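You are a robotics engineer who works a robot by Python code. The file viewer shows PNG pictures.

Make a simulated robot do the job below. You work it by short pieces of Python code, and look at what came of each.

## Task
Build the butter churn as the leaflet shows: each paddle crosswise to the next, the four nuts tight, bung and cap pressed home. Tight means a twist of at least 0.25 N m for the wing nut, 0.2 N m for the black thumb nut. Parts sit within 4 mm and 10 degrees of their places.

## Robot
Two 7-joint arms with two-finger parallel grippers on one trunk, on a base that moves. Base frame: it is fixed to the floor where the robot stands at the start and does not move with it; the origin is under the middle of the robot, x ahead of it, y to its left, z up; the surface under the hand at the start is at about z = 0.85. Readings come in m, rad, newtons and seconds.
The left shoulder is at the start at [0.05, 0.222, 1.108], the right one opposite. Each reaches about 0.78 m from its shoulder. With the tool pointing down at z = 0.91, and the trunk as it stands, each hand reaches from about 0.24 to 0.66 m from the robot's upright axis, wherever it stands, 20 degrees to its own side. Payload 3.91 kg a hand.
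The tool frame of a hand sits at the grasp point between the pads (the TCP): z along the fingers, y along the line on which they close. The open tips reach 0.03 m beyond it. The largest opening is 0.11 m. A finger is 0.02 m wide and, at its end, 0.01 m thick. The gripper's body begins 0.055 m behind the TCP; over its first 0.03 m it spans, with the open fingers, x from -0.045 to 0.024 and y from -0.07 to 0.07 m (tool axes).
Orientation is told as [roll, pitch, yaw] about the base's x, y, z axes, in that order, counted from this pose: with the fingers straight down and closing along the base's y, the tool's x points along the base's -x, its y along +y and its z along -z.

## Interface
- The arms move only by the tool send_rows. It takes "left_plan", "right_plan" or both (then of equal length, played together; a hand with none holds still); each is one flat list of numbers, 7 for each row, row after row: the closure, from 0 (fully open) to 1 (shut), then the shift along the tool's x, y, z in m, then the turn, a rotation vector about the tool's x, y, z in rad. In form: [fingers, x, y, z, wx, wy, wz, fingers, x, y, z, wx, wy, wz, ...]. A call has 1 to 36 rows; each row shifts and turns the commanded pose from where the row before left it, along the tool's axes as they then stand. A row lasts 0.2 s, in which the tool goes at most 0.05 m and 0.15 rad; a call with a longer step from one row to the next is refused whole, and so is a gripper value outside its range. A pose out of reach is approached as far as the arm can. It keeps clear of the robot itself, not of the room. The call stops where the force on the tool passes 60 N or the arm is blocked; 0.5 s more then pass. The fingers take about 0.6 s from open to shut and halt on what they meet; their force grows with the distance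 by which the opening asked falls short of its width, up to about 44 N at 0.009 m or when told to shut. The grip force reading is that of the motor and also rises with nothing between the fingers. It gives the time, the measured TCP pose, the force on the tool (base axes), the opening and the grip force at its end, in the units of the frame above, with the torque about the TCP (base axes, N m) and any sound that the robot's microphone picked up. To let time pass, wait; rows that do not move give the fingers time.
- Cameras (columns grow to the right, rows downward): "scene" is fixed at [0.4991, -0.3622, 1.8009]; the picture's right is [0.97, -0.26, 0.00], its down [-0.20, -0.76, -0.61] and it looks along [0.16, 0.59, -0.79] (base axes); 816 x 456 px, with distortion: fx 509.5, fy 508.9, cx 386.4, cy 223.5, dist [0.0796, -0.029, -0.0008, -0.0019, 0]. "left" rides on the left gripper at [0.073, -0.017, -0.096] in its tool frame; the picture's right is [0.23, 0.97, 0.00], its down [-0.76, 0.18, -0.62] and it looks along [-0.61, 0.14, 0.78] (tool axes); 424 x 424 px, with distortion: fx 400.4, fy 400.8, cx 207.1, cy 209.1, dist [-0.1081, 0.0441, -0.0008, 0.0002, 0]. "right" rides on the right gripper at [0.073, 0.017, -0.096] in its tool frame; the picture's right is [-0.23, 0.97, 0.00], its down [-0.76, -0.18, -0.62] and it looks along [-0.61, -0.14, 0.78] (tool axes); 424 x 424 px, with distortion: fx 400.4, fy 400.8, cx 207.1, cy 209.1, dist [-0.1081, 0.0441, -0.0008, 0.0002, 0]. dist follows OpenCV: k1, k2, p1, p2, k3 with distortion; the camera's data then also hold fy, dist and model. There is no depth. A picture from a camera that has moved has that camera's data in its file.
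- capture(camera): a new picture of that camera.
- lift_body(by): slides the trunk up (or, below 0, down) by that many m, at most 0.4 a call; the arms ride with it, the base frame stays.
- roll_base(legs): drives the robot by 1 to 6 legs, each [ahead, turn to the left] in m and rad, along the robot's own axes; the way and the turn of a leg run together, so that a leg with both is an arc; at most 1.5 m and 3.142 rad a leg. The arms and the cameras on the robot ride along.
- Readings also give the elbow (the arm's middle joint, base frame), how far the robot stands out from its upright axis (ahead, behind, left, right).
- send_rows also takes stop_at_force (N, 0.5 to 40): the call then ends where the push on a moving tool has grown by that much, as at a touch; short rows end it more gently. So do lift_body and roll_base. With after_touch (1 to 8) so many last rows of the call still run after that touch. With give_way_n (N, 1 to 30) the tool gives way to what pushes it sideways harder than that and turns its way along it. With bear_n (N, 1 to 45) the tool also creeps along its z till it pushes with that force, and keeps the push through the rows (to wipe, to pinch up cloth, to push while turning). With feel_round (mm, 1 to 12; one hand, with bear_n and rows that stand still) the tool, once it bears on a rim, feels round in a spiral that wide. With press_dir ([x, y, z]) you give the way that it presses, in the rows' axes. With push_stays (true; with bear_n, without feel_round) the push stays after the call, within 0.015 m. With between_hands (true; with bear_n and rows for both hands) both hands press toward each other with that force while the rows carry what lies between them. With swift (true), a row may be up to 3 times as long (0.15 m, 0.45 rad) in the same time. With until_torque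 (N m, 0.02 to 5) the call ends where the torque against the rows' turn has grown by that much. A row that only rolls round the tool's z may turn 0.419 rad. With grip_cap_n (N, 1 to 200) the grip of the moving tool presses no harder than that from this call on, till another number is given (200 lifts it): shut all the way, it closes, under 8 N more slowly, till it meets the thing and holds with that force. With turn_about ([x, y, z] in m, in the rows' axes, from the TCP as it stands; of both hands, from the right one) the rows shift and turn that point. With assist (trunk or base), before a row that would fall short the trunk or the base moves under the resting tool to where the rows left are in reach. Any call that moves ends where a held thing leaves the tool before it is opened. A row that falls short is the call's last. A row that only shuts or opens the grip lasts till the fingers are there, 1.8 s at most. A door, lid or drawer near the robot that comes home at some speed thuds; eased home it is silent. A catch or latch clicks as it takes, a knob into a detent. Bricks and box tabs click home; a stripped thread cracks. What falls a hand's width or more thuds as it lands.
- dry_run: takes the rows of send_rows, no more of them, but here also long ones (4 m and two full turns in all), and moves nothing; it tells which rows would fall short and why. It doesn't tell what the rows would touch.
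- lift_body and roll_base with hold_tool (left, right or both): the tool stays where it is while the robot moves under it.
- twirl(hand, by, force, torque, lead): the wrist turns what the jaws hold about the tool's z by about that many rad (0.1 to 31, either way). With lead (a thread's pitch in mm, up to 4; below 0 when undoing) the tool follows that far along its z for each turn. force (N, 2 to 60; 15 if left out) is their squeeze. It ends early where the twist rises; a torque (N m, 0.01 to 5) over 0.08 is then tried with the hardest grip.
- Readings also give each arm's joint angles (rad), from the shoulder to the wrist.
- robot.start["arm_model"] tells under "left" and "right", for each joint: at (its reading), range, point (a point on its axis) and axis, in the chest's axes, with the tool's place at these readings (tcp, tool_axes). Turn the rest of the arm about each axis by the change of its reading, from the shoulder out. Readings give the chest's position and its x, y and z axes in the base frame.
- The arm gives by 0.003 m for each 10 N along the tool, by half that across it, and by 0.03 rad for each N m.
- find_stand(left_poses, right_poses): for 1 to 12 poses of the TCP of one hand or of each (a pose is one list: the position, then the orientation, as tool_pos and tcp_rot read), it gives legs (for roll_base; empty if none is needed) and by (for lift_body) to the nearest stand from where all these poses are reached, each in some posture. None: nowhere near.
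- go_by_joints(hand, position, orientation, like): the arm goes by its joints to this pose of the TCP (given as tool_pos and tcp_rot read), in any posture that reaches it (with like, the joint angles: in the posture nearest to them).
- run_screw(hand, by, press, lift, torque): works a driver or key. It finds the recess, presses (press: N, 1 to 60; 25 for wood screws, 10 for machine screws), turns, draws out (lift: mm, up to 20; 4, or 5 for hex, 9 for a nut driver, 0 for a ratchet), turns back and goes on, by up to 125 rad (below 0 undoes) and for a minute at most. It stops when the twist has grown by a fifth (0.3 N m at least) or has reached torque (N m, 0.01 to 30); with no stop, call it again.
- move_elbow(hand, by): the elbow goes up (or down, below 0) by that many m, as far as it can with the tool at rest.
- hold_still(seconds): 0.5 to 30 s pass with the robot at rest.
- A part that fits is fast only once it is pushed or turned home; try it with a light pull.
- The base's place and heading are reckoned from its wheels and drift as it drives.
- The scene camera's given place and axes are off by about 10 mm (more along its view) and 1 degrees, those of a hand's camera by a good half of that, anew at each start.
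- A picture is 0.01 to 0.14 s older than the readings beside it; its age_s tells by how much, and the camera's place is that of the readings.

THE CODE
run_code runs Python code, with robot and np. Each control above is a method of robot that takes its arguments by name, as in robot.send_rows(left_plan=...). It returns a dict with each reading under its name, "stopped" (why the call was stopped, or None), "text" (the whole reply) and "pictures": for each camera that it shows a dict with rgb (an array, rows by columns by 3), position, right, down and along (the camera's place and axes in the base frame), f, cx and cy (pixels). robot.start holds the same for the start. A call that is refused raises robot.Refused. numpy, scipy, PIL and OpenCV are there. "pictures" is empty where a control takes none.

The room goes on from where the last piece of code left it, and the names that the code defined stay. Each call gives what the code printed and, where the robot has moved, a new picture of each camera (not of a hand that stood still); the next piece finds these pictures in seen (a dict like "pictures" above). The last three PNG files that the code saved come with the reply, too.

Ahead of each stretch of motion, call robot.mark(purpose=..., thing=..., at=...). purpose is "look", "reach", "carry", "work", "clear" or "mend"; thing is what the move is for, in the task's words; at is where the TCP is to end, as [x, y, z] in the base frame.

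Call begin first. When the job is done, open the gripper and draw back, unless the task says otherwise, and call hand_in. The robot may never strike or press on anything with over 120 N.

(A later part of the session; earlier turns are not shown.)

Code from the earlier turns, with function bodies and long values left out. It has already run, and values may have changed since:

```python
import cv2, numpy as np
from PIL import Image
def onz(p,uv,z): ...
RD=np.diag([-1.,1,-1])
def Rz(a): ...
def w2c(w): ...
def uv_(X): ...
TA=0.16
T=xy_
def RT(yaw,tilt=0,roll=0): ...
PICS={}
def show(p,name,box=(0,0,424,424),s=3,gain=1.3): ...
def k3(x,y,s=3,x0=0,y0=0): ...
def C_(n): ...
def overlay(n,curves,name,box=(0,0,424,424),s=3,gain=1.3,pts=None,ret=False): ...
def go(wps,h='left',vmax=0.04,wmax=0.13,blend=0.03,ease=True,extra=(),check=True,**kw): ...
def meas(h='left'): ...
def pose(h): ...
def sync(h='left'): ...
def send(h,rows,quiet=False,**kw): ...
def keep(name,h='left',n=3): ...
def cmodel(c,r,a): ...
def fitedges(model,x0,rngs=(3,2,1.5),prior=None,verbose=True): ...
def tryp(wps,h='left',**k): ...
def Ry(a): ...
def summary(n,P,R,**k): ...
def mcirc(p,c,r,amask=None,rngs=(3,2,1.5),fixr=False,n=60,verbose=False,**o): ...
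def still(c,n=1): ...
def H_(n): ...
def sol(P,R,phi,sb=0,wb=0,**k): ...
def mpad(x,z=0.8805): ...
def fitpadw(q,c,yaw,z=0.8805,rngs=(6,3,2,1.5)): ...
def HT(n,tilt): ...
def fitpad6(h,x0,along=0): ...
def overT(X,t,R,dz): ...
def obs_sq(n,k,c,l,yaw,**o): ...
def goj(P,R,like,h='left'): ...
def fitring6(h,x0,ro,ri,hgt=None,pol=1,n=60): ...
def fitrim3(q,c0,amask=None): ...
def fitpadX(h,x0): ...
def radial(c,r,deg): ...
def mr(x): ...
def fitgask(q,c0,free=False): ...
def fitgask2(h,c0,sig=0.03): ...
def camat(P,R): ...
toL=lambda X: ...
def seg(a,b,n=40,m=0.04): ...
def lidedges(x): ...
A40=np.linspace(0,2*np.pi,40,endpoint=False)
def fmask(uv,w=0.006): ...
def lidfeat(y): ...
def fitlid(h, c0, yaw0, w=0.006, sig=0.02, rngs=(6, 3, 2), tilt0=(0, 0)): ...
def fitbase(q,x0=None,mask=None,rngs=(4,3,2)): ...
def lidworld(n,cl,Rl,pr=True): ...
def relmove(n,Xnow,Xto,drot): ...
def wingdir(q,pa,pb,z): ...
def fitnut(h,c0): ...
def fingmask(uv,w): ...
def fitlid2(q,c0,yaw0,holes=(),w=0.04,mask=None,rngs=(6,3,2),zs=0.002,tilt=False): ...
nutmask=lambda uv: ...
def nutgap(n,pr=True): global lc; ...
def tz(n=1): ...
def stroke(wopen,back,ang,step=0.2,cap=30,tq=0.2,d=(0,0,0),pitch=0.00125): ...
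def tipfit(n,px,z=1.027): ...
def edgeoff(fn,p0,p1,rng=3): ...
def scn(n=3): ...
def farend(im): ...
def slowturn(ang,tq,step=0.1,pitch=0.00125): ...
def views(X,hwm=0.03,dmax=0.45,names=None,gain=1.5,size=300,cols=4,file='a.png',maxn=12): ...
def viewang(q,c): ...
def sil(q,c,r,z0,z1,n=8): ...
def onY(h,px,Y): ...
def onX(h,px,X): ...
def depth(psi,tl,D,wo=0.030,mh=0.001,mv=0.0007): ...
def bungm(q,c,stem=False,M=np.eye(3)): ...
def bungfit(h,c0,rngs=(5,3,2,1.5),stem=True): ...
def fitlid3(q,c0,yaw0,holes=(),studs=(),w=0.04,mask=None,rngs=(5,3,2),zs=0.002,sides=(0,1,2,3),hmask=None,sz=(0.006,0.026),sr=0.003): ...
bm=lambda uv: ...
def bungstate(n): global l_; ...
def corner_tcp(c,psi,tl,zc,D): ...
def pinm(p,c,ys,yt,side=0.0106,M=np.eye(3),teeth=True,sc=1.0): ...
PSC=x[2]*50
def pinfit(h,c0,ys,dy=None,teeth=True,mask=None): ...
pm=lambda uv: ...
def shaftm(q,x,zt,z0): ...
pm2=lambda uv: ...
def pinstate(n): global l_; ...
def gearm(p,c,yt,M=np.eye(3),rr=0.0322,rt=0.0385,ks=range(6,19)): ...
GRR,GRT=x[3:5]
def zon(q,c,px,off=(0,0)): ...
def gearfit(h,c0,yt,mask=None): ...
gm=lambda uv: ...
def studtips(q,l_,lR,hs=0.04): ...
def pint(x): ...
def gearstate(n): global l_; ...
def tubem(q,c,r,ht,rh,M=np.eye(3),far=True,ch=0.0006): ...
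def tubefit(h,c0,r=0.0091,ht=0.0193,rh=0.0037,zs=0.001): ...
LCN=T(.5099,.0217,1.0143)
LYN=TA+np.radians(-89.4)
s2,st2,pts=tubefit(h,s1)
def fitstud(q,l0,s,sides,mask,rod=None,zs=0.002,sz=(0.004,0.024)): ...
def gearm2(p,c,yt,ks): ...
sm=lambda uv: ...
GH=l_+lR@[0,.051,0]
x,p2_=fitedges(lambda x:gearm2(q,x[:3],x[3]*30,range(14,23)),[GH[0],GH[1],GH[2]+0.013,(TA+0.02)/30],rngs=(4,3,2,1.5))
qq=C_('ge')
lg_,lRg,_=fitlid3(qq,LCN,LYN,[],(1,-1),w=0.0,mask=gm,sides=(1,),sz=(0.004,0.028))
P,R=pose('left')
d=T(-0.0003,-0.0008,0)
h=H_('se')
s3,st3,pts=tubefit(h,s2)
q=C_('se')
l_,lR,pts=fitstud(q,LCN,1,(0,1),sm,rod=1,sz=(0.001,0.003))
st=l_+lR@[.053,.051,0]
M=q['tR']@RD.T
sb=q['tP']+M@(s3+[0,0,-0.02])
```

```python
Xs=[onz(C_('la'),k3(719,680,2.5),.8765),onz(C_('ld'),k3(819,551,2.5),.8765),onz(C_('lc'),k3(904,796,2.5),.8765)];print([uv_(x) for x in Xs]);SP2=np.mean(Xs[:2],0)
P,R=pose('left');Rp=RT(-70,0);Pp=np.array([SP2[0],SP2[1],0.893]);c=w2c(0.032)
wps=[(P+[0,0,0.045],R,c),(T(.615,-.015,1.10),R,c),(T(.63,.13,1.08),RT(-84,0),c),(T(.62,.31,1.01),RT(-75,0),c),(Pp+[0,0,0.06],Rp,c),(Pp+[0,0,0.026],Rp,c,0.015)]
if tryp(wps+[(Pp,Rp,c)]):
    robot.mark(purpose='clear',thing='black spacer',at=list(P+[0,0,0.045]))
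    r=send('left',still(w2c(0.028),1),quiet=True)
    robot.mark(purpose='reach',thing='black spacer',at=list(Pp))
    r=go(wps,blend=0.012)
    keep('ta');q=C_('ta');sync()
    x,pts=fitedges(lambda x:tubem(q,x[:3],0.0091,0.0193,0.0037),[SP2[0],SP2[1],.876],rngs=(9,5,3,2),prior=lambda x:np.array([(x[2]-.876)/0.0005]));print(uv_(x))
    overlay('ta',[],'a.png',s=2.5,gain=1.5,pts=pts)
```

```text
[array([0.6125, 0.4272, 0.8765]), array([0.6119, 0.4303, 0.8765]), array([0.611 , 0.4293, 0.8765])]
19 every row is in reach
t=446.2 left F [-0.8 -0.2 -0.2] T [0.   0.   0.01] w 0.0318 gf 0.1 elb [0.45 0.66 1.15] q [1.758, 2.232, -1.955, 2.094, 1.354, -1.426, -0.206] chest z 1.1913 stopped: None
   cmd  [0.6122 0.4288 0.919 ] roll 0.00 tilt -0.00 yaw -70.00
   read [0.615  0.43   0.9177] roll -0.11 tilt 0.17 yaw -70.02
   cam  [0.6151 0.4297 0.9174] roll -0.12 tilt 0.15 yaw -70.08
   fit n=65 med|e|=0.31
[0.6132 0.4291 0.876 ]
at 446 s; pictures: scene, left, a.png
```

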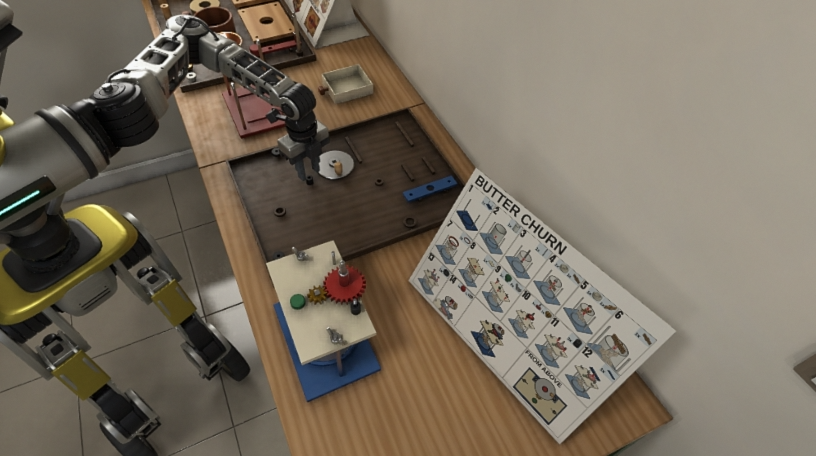

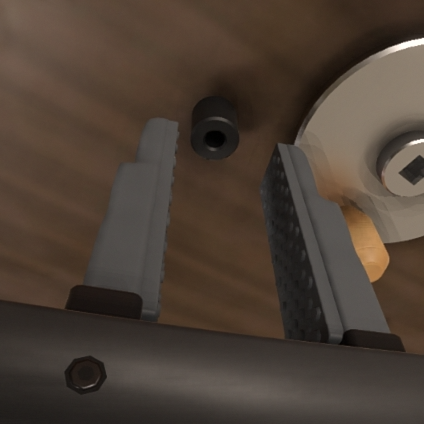

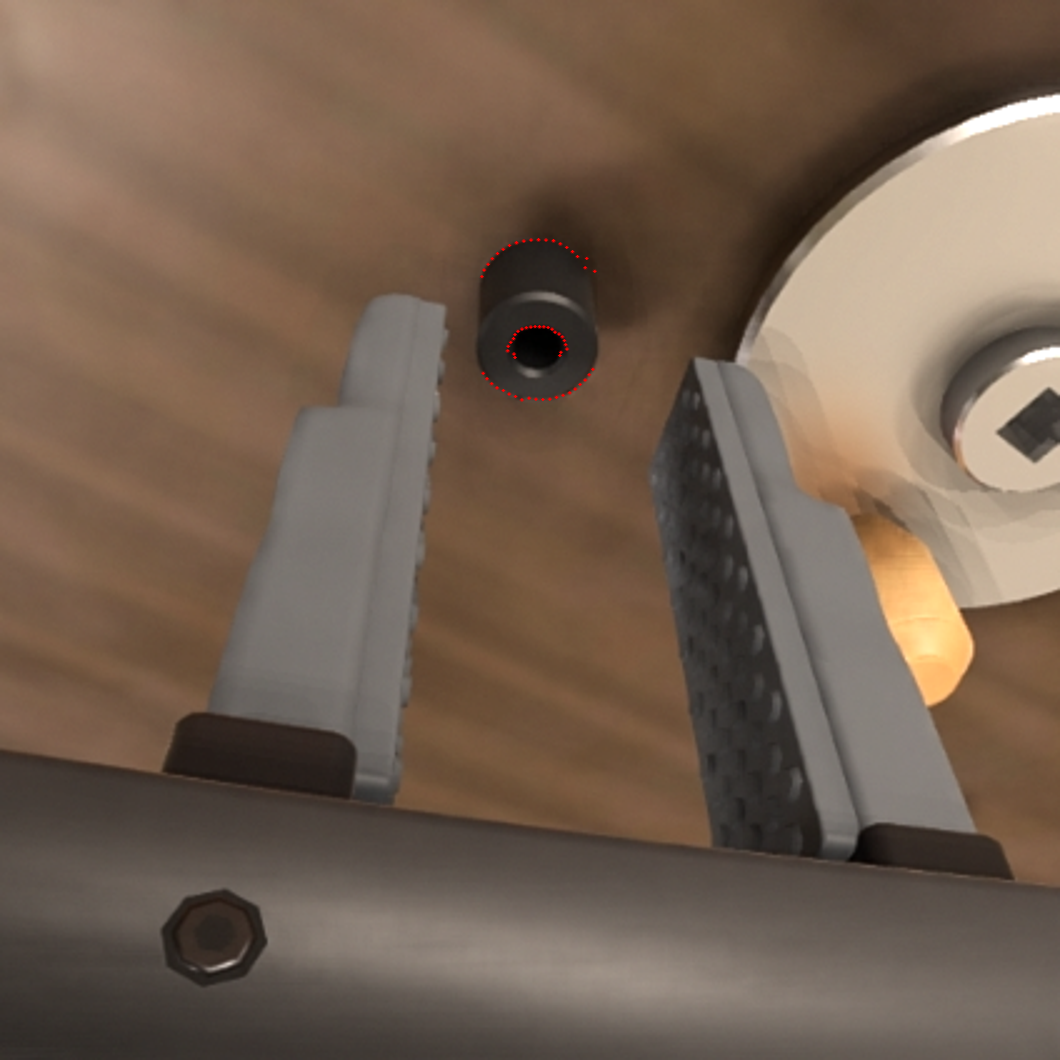

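```python
SP2=x.copy();P,R=pose('left');d=np.array([SP2[0],SP2[1],SP2[2]+0.0168])-q['tP']
r=go([(P+d*[1,1,0.35],R,w2c(0.028),0.004),(P+d,R,w2c(0.027),0.004)],blend=0,ease=False,stop_at_force=4)
assert not r['stopped']
r=send('left',still(1.0,1),grip_cap_n=25)
keep('tb');h=H_('tb');s1,st1,pts=tubefit(h,[0,0,SP2[2]-meas()[0][2]]);print(s1,st1)
assert 0.014<r['left_grip_width']<0.02
LCN=T(.5097,.0212,1.0143);LYN=TA+np.radians(-89.45);STA=LCN+Rz(LYN)@[.053,.051,.040];STB=LCN+Rz(LYN)@[-.053,.051,.040]
Rt=RT(-90,0);Pt=STB+[0,0,0.020+0.006]-Rt@(RD.T@s1);print(uv_(Pt))
sync();P,R=pose('left')
robot.mark(purpose='carry',thing='black spacer',at=list(Pt-[0,0,0.046]))
r=go([(P+T(0,-0.005,0.06),R,1.0),(T(.595,.29,1.03),RT(-80,0),1.0),(T(.568,.15,1.11),Rt,1.0),(Pt+[0,0,0.016],Rt,1.0,0.025),(Pt,Rt,1.0,0.008)],blend=0.015)
keep('tc');h=H_('tc');s2,st2,pts=tubefit(h,s1);print(s2,st2)
overlay('tc',[cmodel(STB,0.003,A40)[0],cmodel(STB-[0,0,0.04],0.003,A40)[0]],'a.png',s=2.5,gain=1.1,pts=pts)
```

```text
t=448.1 left F [-0.8  0.3 -0.9] T [ 0.02 -0.03  0.02] w 0.0275 gf 0.0 elb [0.46 0.66 1.15] q [1.751, 2.213, -2.042, 2.08, 1.314, -1.342, -0.185] chest z 1.1913 stopped: None
   cmd  [0.6131 0.4292 0.8929] roll -0.12 tilt 0.16 yaw -70.05
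   read [0.6111 0.4278 0.8937] roll 0.00 tilt -0.00 yaw -70.13
   cam  [0.6105 0.428  0.8933] roll -0.11 tilt 0.07 yaw -70.16
t=449.2 left F [ 0.3 -0.9  0.4] T [ 0.01 -0.02  0.02] w 0.0161 gf 21.7 elb [0.46 0.66 1.15] q [1.749, 2.213, -2.042, 2.082, 1.312, -1.34, -0.183] chest z 1.1913 stopped: None
   fit n=60 med|e|=0.18
[-0.0003  0.0002 -0.0171] [-0.5444 -0.3002]
[0.56   0.0744 1.0974]
t=452.9 left F [-0.1  0.3  0. ] T [-0.04  0.02  0.  ] w 0.0161 gf 21.5 elb [0.59 0.36 1.24] q [1.826, 1.0, -1.607, 1.611, 1.723, -1.742, 0.171] chest z 1.1918 stopped: None
   cmd  [0.56   0.0744 1.0974] roll 0.00 tilt -0.00 yaw -90.00
   read [0.5625 0.0752 1.0989] roll -0.29 tilt -0.06 yaw -89.84
   cam  [0.5614 0.0741 1.0989] roll -0.29 tilt 0.15 yaw -89.81
   fit n=59 med|e|=0.22
[-0.0001 -0.     -0.0171] [ 1.3151 -0.1211]
at 453 s; pictures: scene, left, a.png
```

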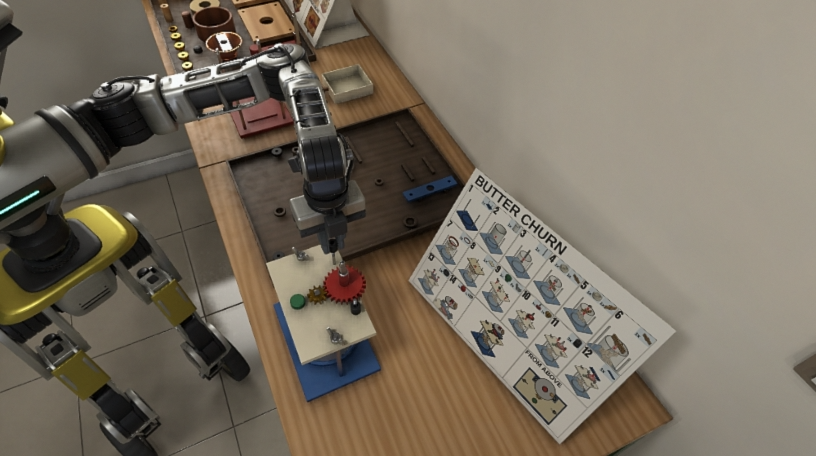

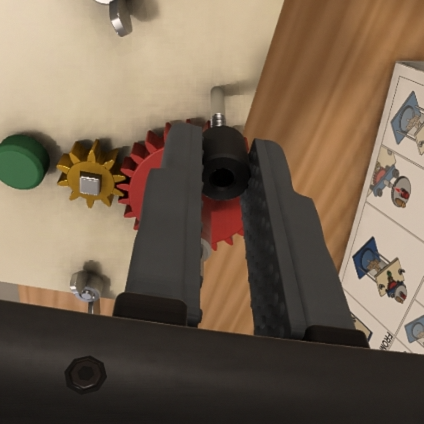

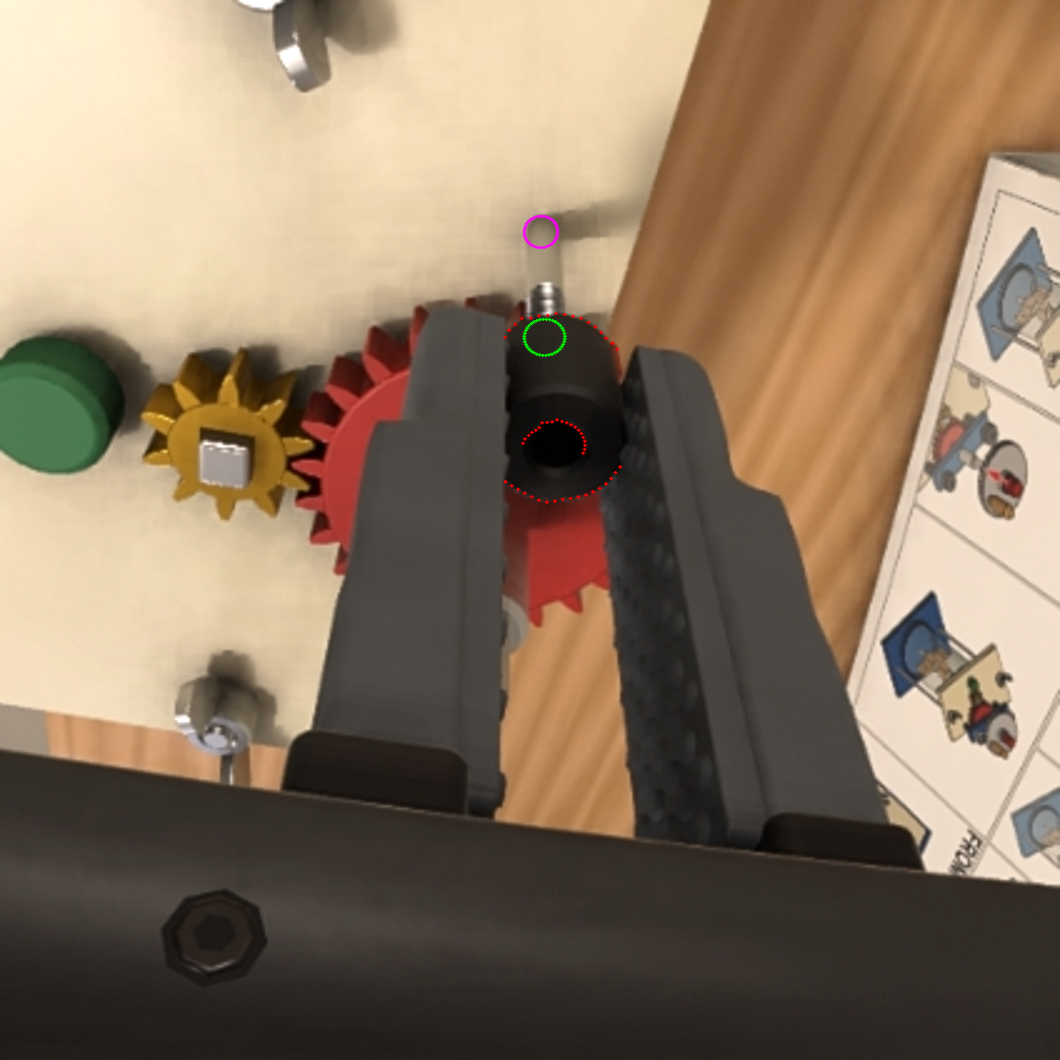

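```python
q=C_('tc')
sm=lambda uv:~((np.abs(uv[:,0]-200)<90)&(uv[:,1]>118)&(uv[:,1]<260))&~((np.abs(uv[:,0]-90)<22)&(uv[:,1]>265))
l_,lR,pts=fitstud(q,LCN,-1,(0,1),sm,sz=(0.003,0.026))
st=l_+lR@[-.053,.051,.04];M=q['tR']@RD.T;sb=q['tP']+M@(s2+[0,0,-0.02]);print('stud',uv_(st),'spacer bottom',uv_(sb),'diff',uv_(st-sb))
x,p2_=fitedges(lambda x:[(q,)+pinm(q,x[:3],0,x[3]*30,sc=PSC)[1][1:3]+(dict(minG=3),)],[l_[0],l_[1],l_[2]+0.012,(TA+np.radians(20.6))/30],rngs=(3,2,1.5));print('pinion rel',uv_(x[:3]-l_),np.degrees(x[3]*30-TA))
overlay('tc',[cmodel(st,0.003,A40)[0],cmodel(st-[0,0,0.04],0.003,A40)[0]],'a.png',(40,60,280,230),4.5,1.1,pts=np.vstack([pts,p2_]))
```

```text
fit n=99 med|e|=0.09
lid [0.5099 0.0216 1.0138] -89.68
stud [0.5606 0.0748 1.0538] spacer bottom [0.5612 0.0742 1.0618] diff [-0.0007  0.0007 -0.008 ]
   fit n=59 med|e|=0.16
pinion rel [-0.0009 -0.0024  0.0092] 19.181000045419964
at 453 s; pictures: a.png
```

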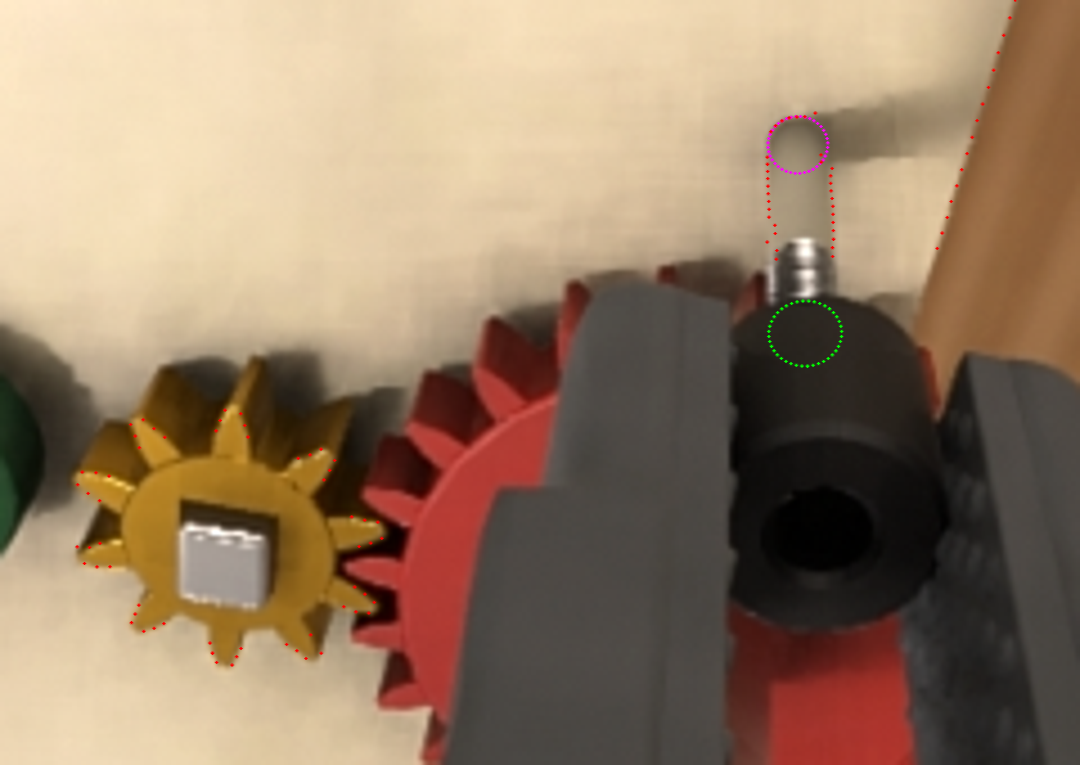

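```python
P,R=pose('left');d=T(-0.0007,0.0006,0)
r=go([(P+d+[0,0,-0.004],R,1.0,0.002),(P+d+[0,0,-0.022],R,1.0,0.0028),(P+d+[0,0,-0.053],R,1.0,0.005)],blend=0,ease=False,stop_at_force=3.5)
keep('td');h=H_('td');s3,st3,pts=tubefit(h,s2);print(s3,st3);q=C_('td')
sm=lambda uv:~((np.abs(uv[:,0]-200)<110)&(uv[:,1]>122)&(uv[:,1]<290))&~((np.abs(uv[:,0]-80)<30)&(uv[:,1]>265))
l_,lR,pts=fitstud(q,l_,-1,(0,1),sm,sz=(0.002,0.009))
st=l_+lR@[-.053,.051,0];M=q['tR']@RD.T;sb=q['tP']+M@(s3+[0,0,-0.02]);print('stud foot',uv_(st),'spacer bottom',uv_(sb),'diff',uv_(st-sb))
overlay('td',[cmodel(st,0.003,A40)[0]],'a.png',s=2.5,gain=1.1,pts=pts)
```

```text
t=456.0 left F [ 1.6  1.4 -1.1] T [ 0.06 -0.01 -0.02] w 0.0161 gf 21.1 elb [0.59 0.36 1.23] q [1.798, 1.011, -1.676, 1.641, 1.702, -1.651, 0.178] chest z 1.19 stopped: stopped in row 13 (left hand): the force on the tool changed by as much as was asked; the commanded pose now lies on the row's line, as far along as the tool got
    stopped in row 13 (left hand): the force on the tool changed by as much as was asked; the commanded pose now lies on the row's line, as far along as the tool got
   cmd  [0.5603 0.0738 1.0617] roll -0.30 tilt -0.16 yaw -89.81
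   read [0.5604 0.0746 1.0609] roll -0.29 tilt -0.17 yaw -89.84
   cam  [0.5602 0.0731 1.0624] roll -0.30 tilt -0.15 yaw -89.78
   fit n=47 med|e|=0.23
[-0.0016 -0.0001 -0.0156] [-0.2132 -2.9854]
   fit n=38 med|e|=0.21
lid [0.51   0.02   1.0139] -89.79
stud foot [0.5608 0.0731 1.0139] spacer bottom [0.5599 0.0748 1.0268] diff [ 0.0009 -0.0017 -0.0129]
at 456 s; pictures: scene, left, a.png
```

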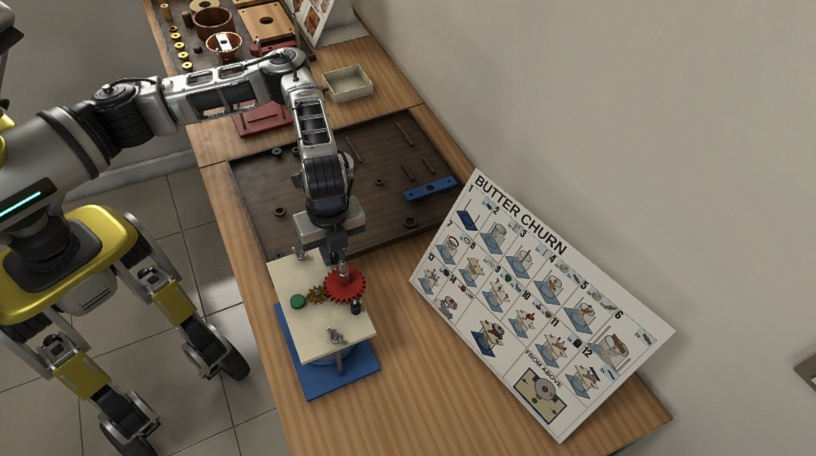

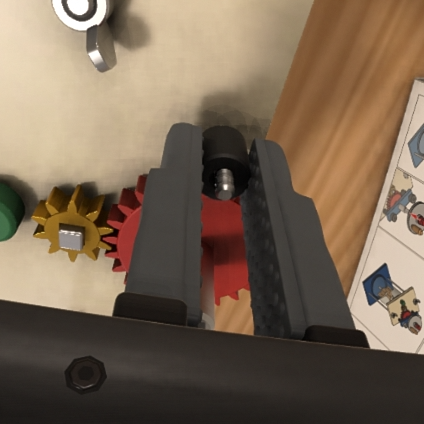

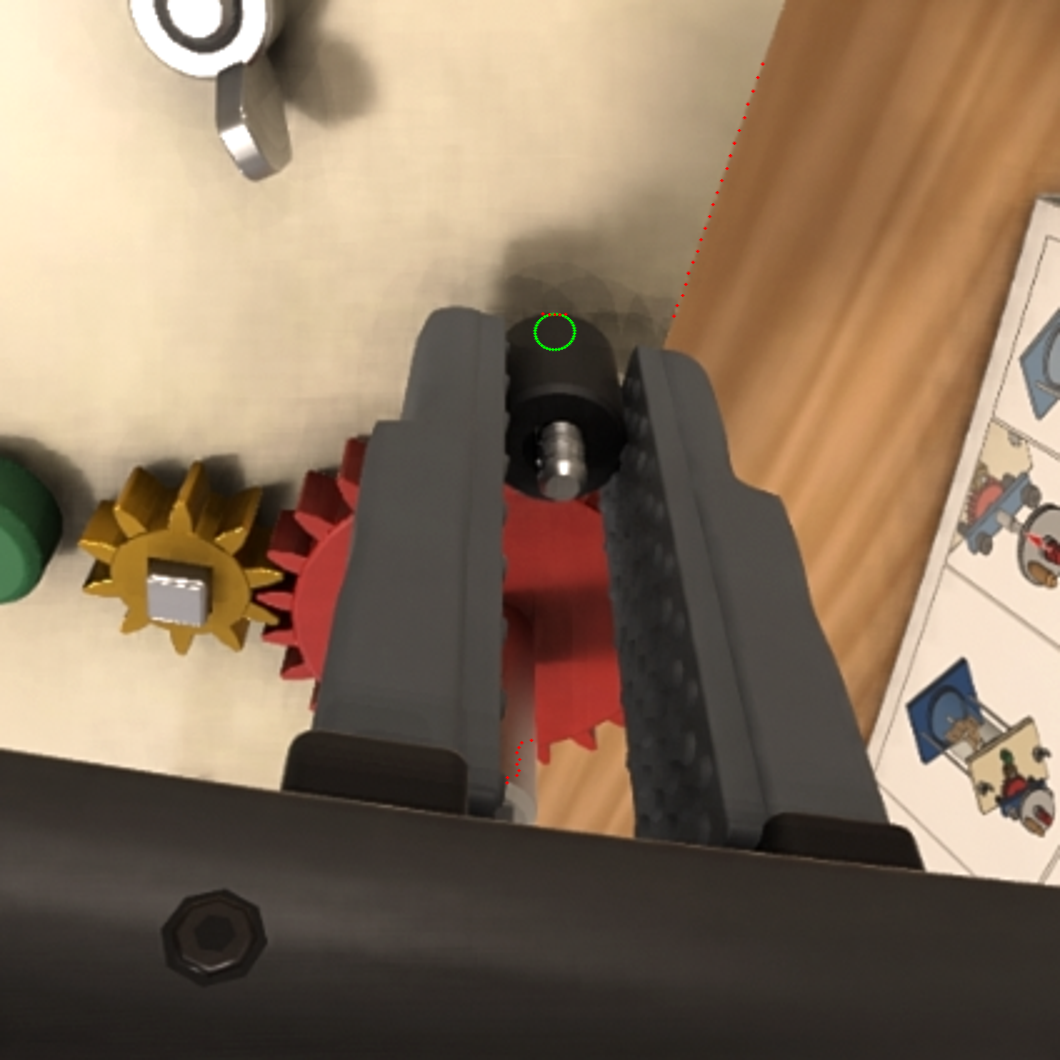

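```python
P,R=pose('left');d=T(0.0003,0.0003,0)
r=go([(P+d+[0,0,-0.016],R,1.0,0.004)],blend=0,ease=False,stop_at_force=5)
BR=T(.875,.2827,.8745)
inf=views(BR,0.085,0.5,size=420,cols=3,maxn=9,file='b.png',gain=1.5)
keep('te');show(PICS['te'],'a.png',s=2,gain=1.1)
```

```text
t=457.7 left F [0.1 0.4 0.7] T [-0.02 -0.05 -0.02] w 0.0161 gf 21.9 elb [0.59 0.36 1.22] q [1.775, 1.025, -1.676, 1.658, 1.684, -1.627, 0.178] chest z 1.19 stopped: stopped in row 5 (left hand): the force on the tool changed by as much as was asked; the commanded pose now lies on the row's line, as far along as the tool got
    stopped in row 5 (left hand): the force on the tool changed by as much as was asked; the commanded pose now lies on the row's line, as far along as the tool got
   cmd  [0.5609 0.0749 1.0521] roll -0.16 tilt 0.27 yaw -89.86
   read [0.5608 0.0756 1.0523] roll -0.11 tilt 0.23 yaw -89.84
   cam  [0.5609 0.0741 1.0518] roll -0.21 tilt 0.31 yaw -89.88
[('n1c', -231, -101, 0.802, np.float64(0.13)), ('n1b', -230, -96, 0.808, np.float64(0.131)), ('n1a', -187, -101, 0.909, np.float64(0.147)), ('p3c', 137, 10, 0.942, np.float64(0.152)), ('p3b', 141, 13, 0.955, np.float64(0.154)), ('p3a2', 157, -50, 1.105, np.float64(0.179)), ('p3a', 161, -44, 1.111, np.float64(0.18)), ('gb', -152, 114, 1.228, np.float64(0.198)), ('ga', -152, 111, 1.243, np.float64(0.2))]
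at 458 s; pictures: scene, left, b.png, a.png
```

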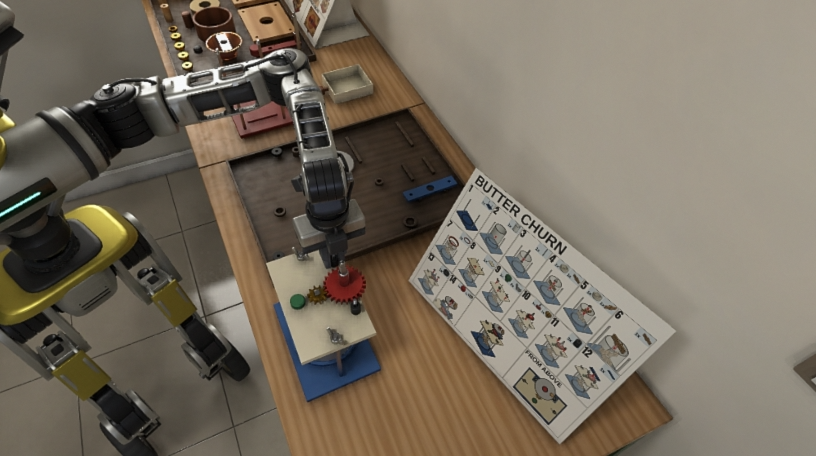

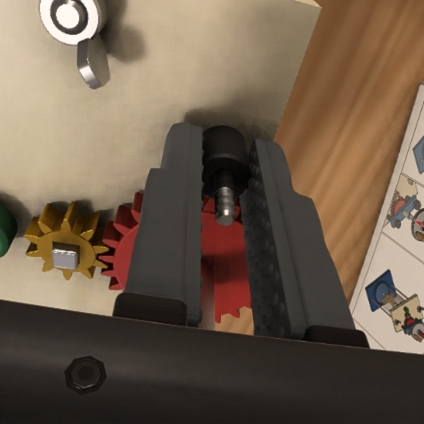

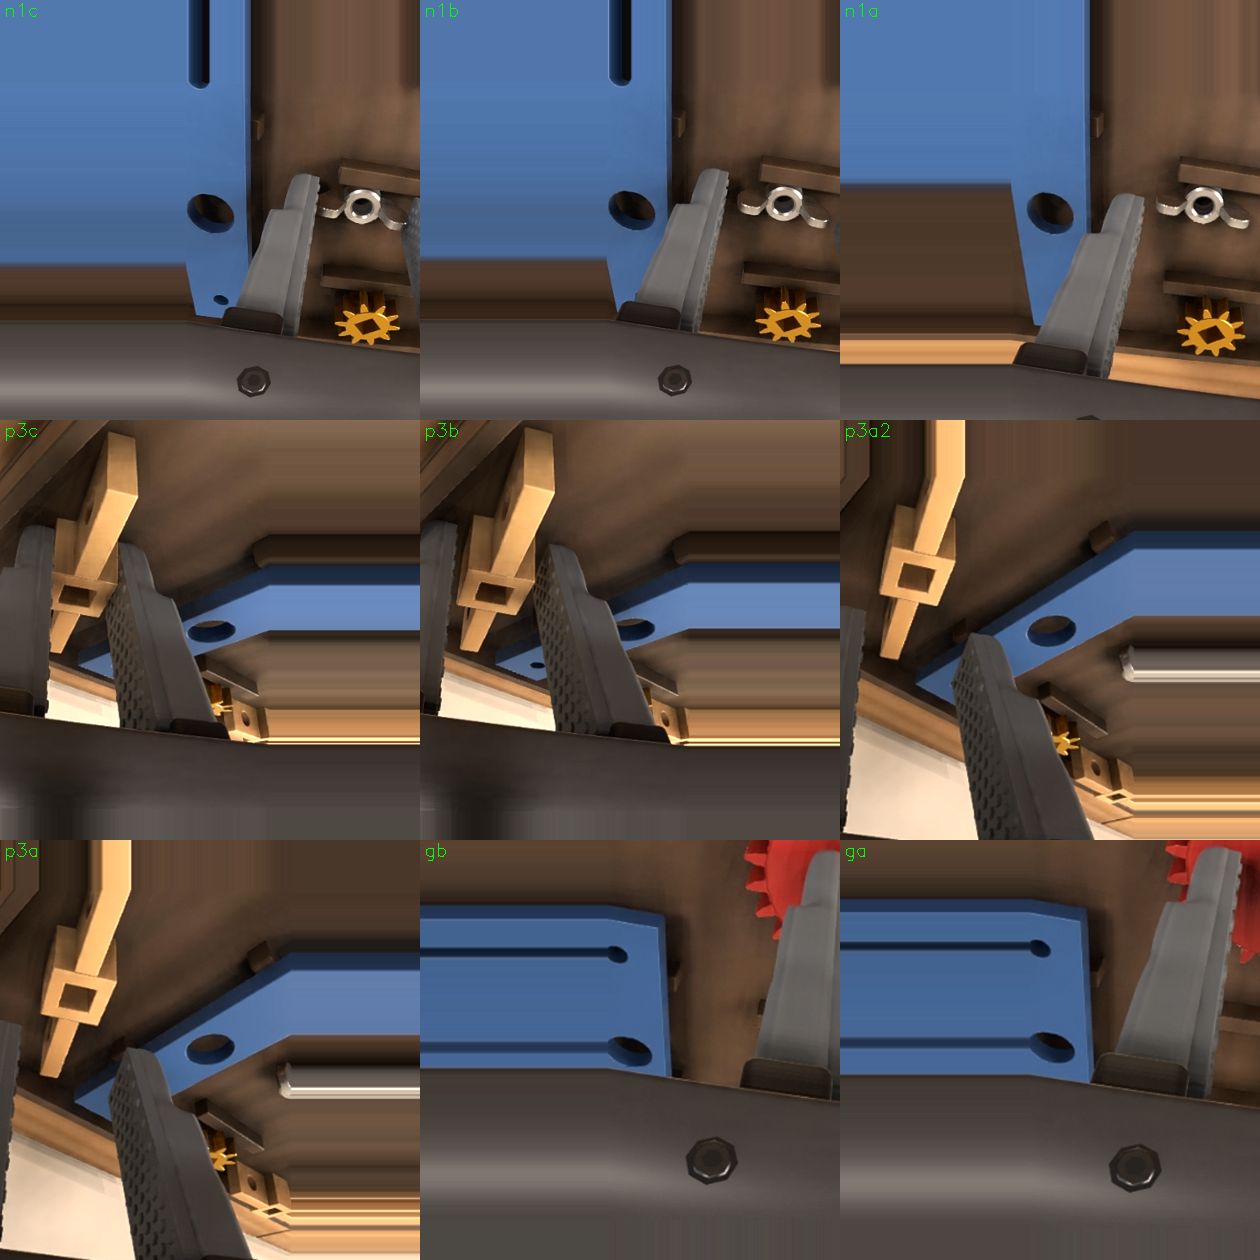

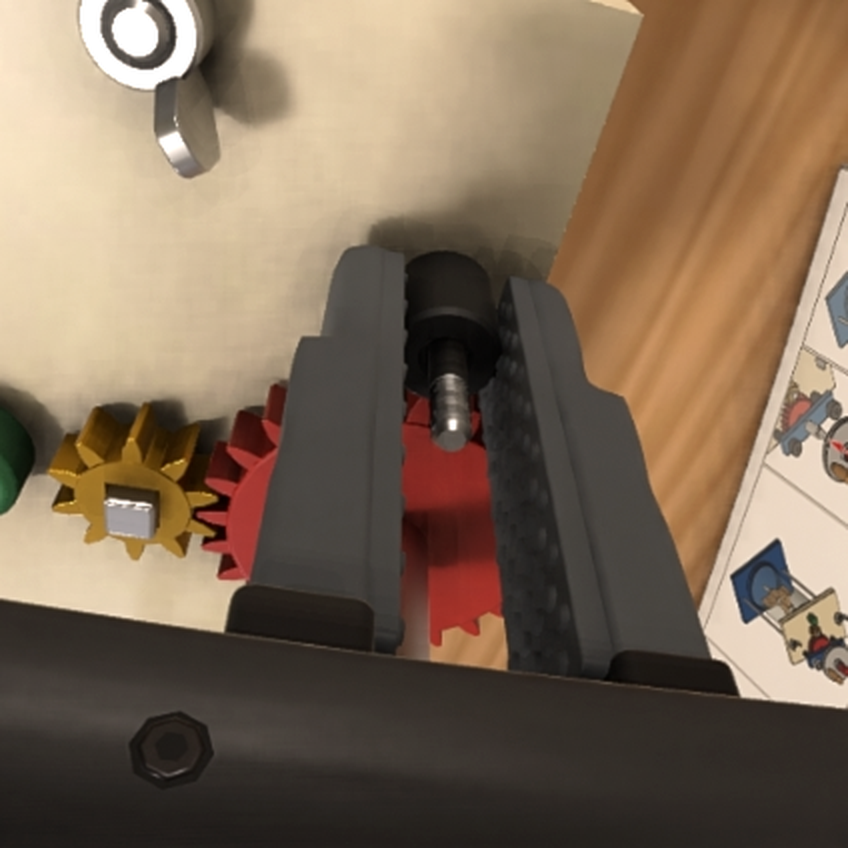

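```python
qa=C_('n1a')
print('support',[uv_(onz(qa,k3(*p,2.5),.8665)) for p in ((222,70),(245,70),(243,124),(222,124))])
print('support far',[uv_(onz(C_('p3a2'),k3(*p,1.105,157,-50),.8665)) for p in ((962-840,632-420),(1102-840,535-420))])
for n in ('n1a','ga','n1b'):
    qq=C_(n);c,r_,_=mcirc(qq,BR,0.0093,wts=[0,0,1],pol=1,minG=2,rngs=(5,3,2));print(n,uv_(c),r_)
for n in ('ga','n2a','sa','n2b'):
    qq=C_(n);c,r_,_=mcirc(qq,T(.822,.2815,.8745),0.0036,wts=[0,0,1],pol=1,minG=2,rngs=(5,3,2));print(n,uv_(c),r_)
P,R=pose('left');Rp=RT(1.6,0);c=w2c(0.05)
for uu in (.852,.858,.864):
    Pp=T(uu,.2822,.8945);summary('u%.3f'%uu,Pp,Rp)
    tryp([(P+[0,0,0.045],R,w2c(0.03)),(T(.61,.13,1.10),RT(-75,0),c),(T(.76,.24,1.03),RT(-30,0),c),(Pp+[0,0,0.06],Rp,c),(Pp,Rp,c,0.015)])
```

```text
support [array([0.8375, 0.2969, 0.8665]), array([0.837 , 0.3   , 0.8665]), array([0.8444, 0.2999, 0.8665]), array([0.8449, 0.297 , 0.8665])]
support far [array([0.9077, 0.2652, 0.8665]), array([0.8387, 0.2623, 0.8665])]
n1a [0.8767 0.2825 0.8745] 0.009674932881466626
ga [0.8732 0.2836 0.8745] 0.009359613871093323
n1b [0.8752 0.2833 0.8745] 0.009645588924707836
ga [0.8209 0.2822 0.8745] 0.003802617315049918
n2a [0.8221 0.2817 0.8745] 0.0037953485014592366
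sa [0.8214 0.2806 0.8745] 0.0037052670864078153
n2b [0.824  0.2816 0.8745] 0.0037864763615251475
u0.852   | flip none | norm phi -130..130 best -120 m=0.48 q=[1.2, 0.6, 1.3, 0.5, -1.0, -1.5, 0.0] ez=1.11
19 every row is in reach
u0.858   | flip none | norm phi -130..130 best -130 m=0.36 q=[1.2, 0.7, 1.2, 0.4, -0.9, -1.5, 0.1] ez=1.11
19 every row is in reach
u0.864   | flip none | norm none
19 every row is in reach
at 458 s; pictures: scene
```

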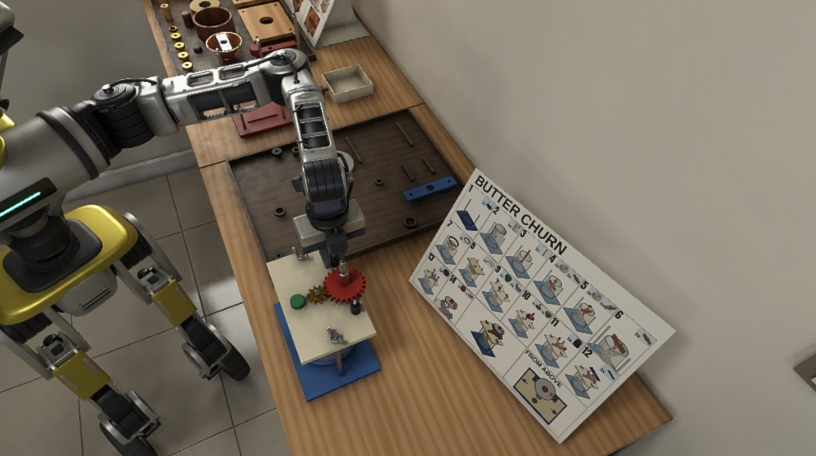

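```python
i1=views(T(.875,.2828,.8745),hwm=0.085,dmax=0.6,file='a.png',size=400,cols=3,maxn=6)
i2=views(T(.478,.244,.87),hwm=0.03,dmax=0.5,file='b.png',size=300,cols=4,maxn=8)
i3=views(T(.57,.56,.87),hwm=0.05,dmax=0.6,file='c.png',size=300,cols=4,maxn=8)
```

```text
[('n1c', -231, -101, 0.763, np.float64(0.13)), ('n1b', -230, -95, 0.769, np.float64(0.131)), ('n1a', -186, -101, 0.866, np.float64(0.147)), ('p3c', 137, 10, 0.897, np.float64(0.152)), ('p3b', 141, 13, 0.909, np.float64(0.154)), ('p3a2', 157, -50, 1.053, np.float64(0.179))]
[('w2d', -85, 68, 1.562, np.float64(0.124)), ('w2c', -34, 62, 2.027, np.float64(0.161)), ('n2h', 6, 83, 3.659, np.float64(0.291)), ('n2i', 8, 83, 3.659, np.float64(0.292)), ('n2g', 93, 150, 4.167, np.float64(0.325)), ('n2e', 270, 141, 4.167, np.float64(0.327)), ('n2f', 92, 148, 4.167, np.float64(0.33)), ('n2d', 268, 134, 4.286, np.float64(0.336))]
[('ra', 287, 198, 1.829, np.float64(0.242)), ('ld', 308, 267, 2.381, np.float64(0.314)), ('la', 306, 288, 3.333, np.float64(0.437))]
at 458 s; pictures: a.png, b.png, c.png
```

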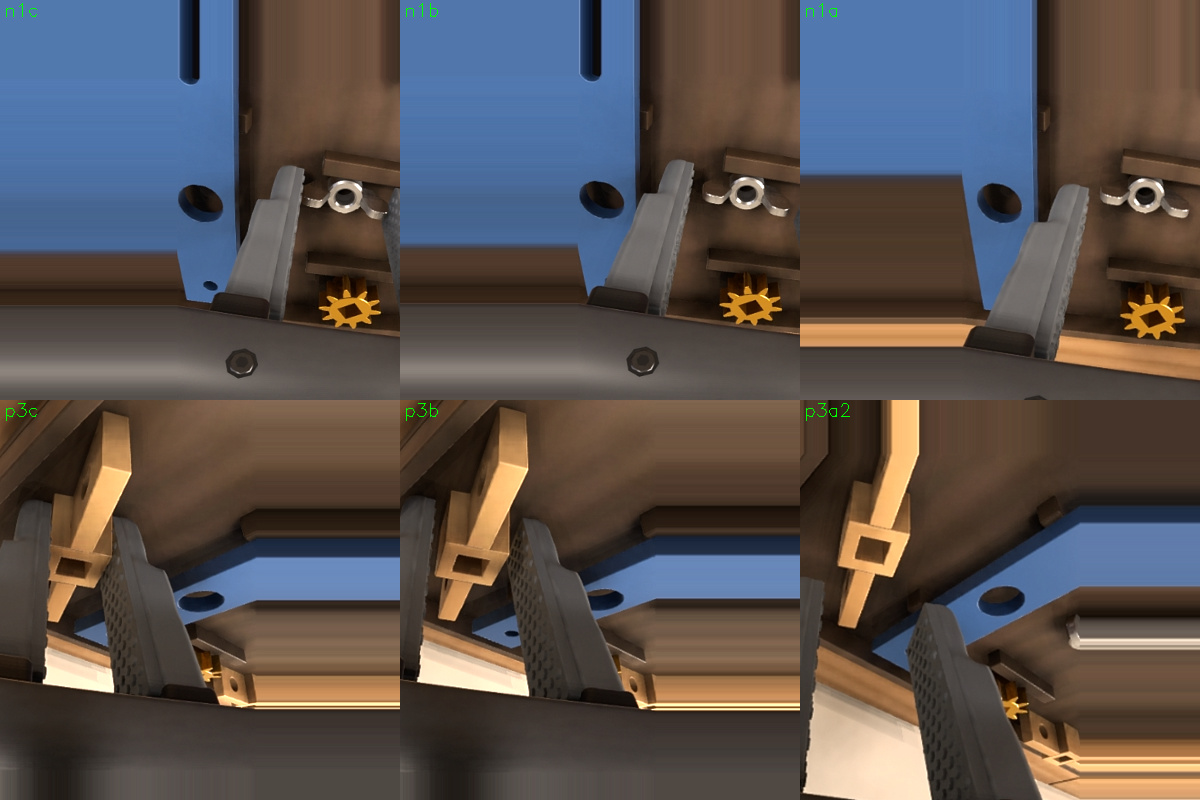

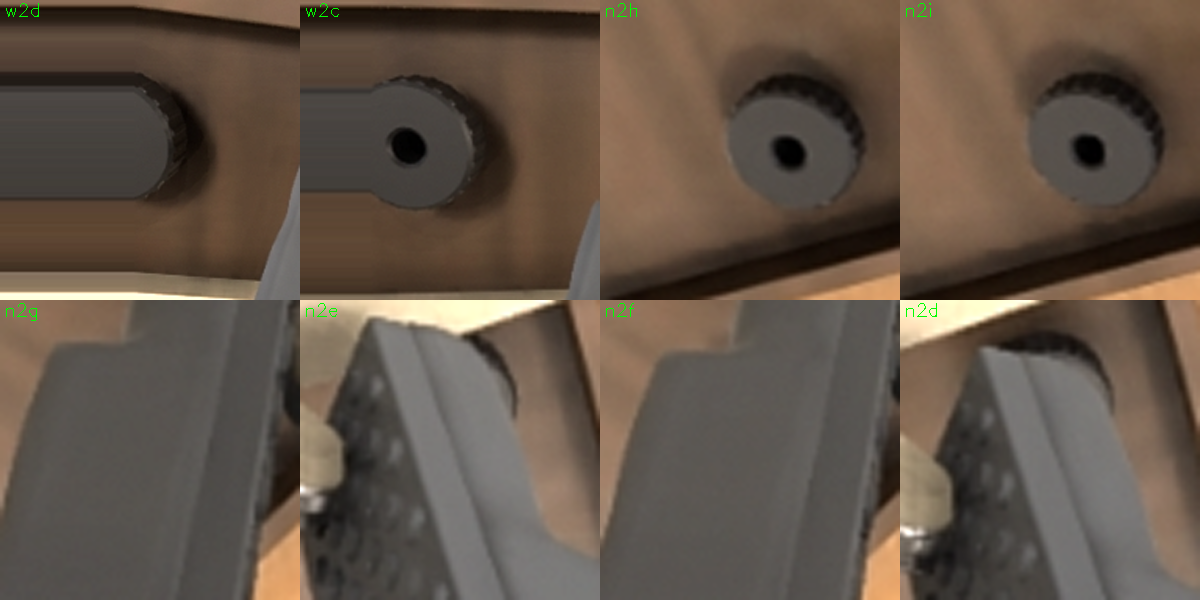

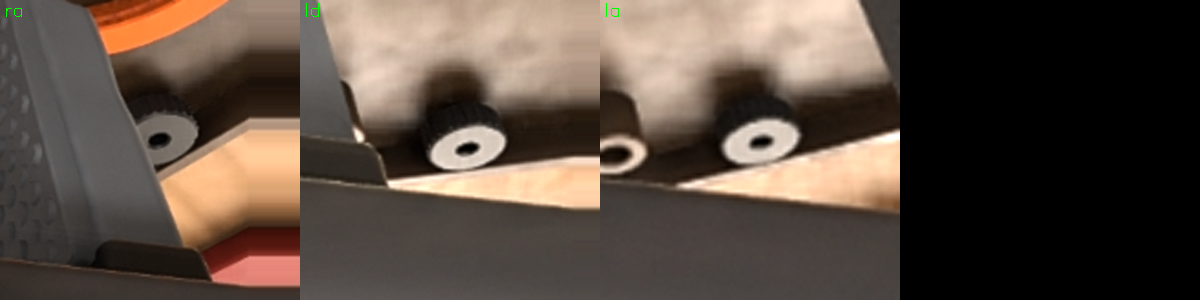

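```python
r=robot.capture(camera='scene');im=r['pictures']['scene']['rgb']
Image.fromarray(im).resize((1632,912),Image.BICUBIC).save('a.png')
show(PICS['te'],'b.png',s=2)
import os;print([f for f in os.listdir('.') if f.endswith('.png')])
```

```text
['a.png', 'c.png', 'b.png']
at 458 s; pictures: a.png, b.png
```

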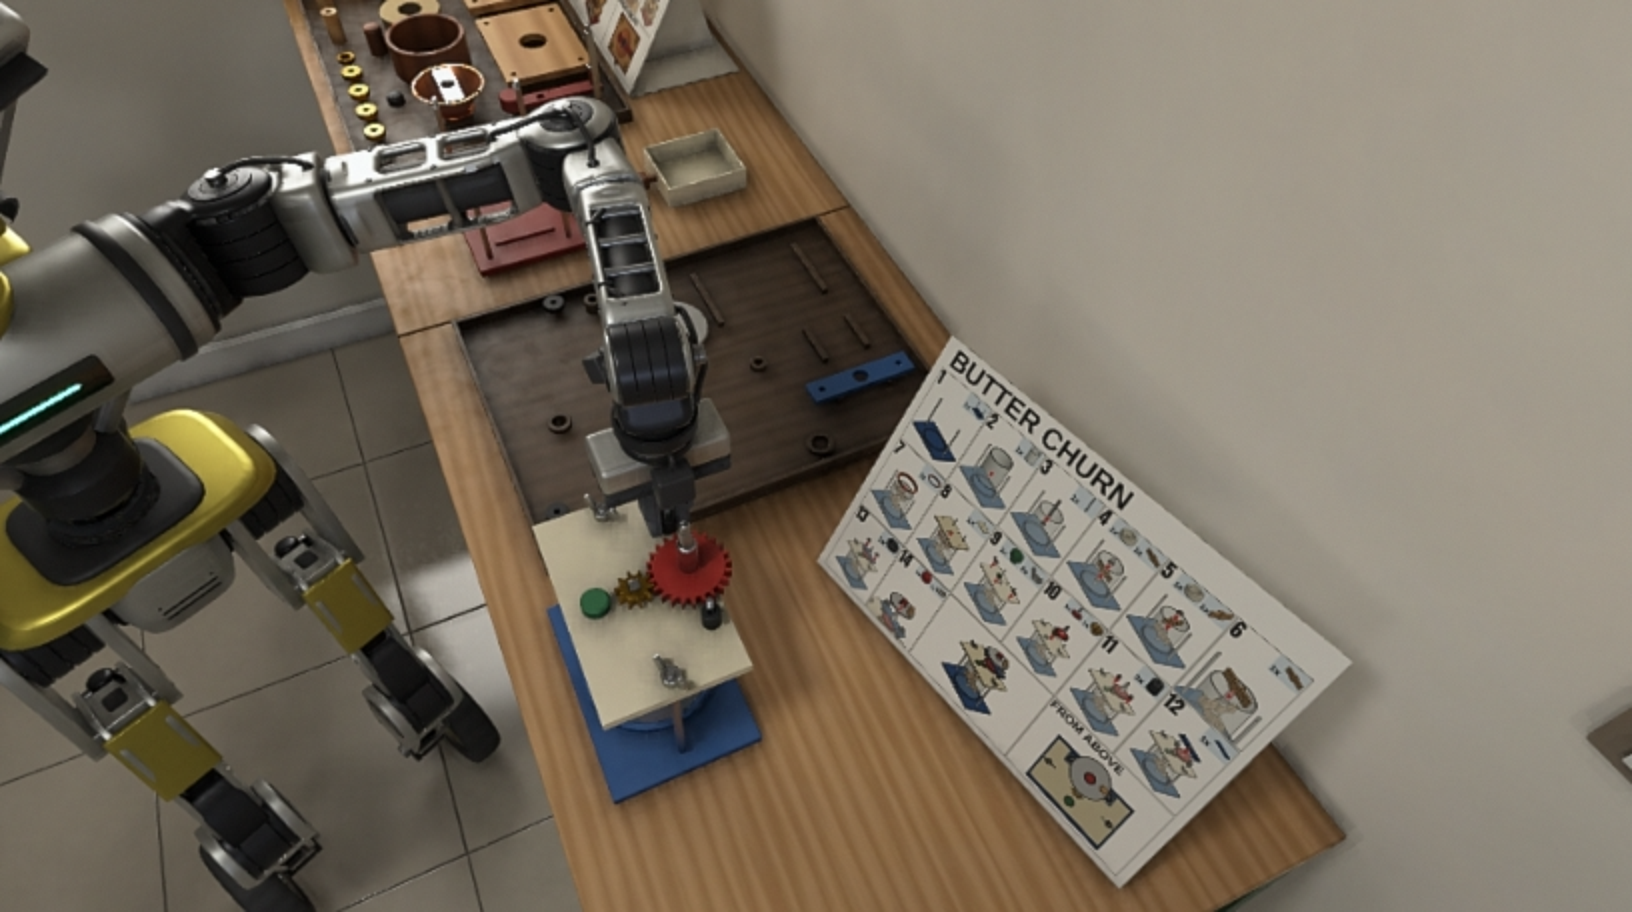

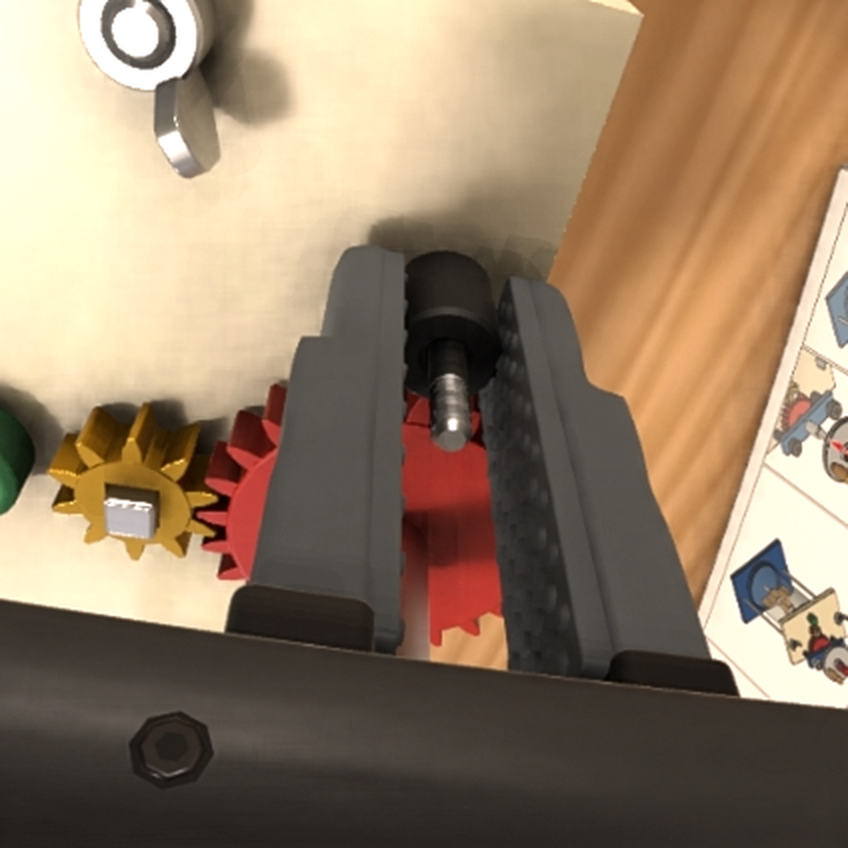

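```python
P,R=pose('left')
Rp=RT(1.6,0);Pp=T(.858,.2822,.8945)
robot.mark(purpose='clear',thing='black spacer',at=(P+[0,0,.045]).tolist())
send('left',still(w2c(0.028),1),grip_cap_n=200)
robot.mark(purpose='reach',thing='blue bridge',at=Pp.tolist())
c=w2c(0.05)
wps=[(P+[0,0,.045],R,w2c(0.028)),(T(.61,.13,1.10),RT(-75,0),c),(T(.76,.24,1.03),RT(-30,0),c),(Pp+[0,0,.06],Rp,c),(Pp+[0,0,.025],Rp,c)]
go(wps)
keep('ba');show(PICS['ba'],'a.png',s=2)
```

```text
t=458.4 left F [-0.3  0.4  1. ] T [-0.   -0.01 -0.02] w 0.0282 gf 0.0 elb [0.59 0.36 1.22] q [1.773, 1.026, -1.676, 1.66, 1.684, -1.627, 0.178] chest z 1.1901 stopped: None
t=462.1 left F [ 0.7  0.9 -0.1] T [ 0.03 -0.02  0.04] w 0.05 gf 0.0 elb [0.6  0.39 1.16] q [1.37, 1.115, -1.641, 0.471, 1.752, -1.382, 0.483] chest z 1.1938 stopped: None
   cmd  [0.858  0.2822 0.9195] roll 0.00 tilt -0.00 yaw 1.60
   read [0.859  0.2838 0.9214] roll 0.29 tilt -0.17 yaw 1.38
   cam  [0.8587 0.283  0.9202] roll 0.20 tilt -0.04 yaw 1.50
at 462 s; pictures: scene, left, a.png
```

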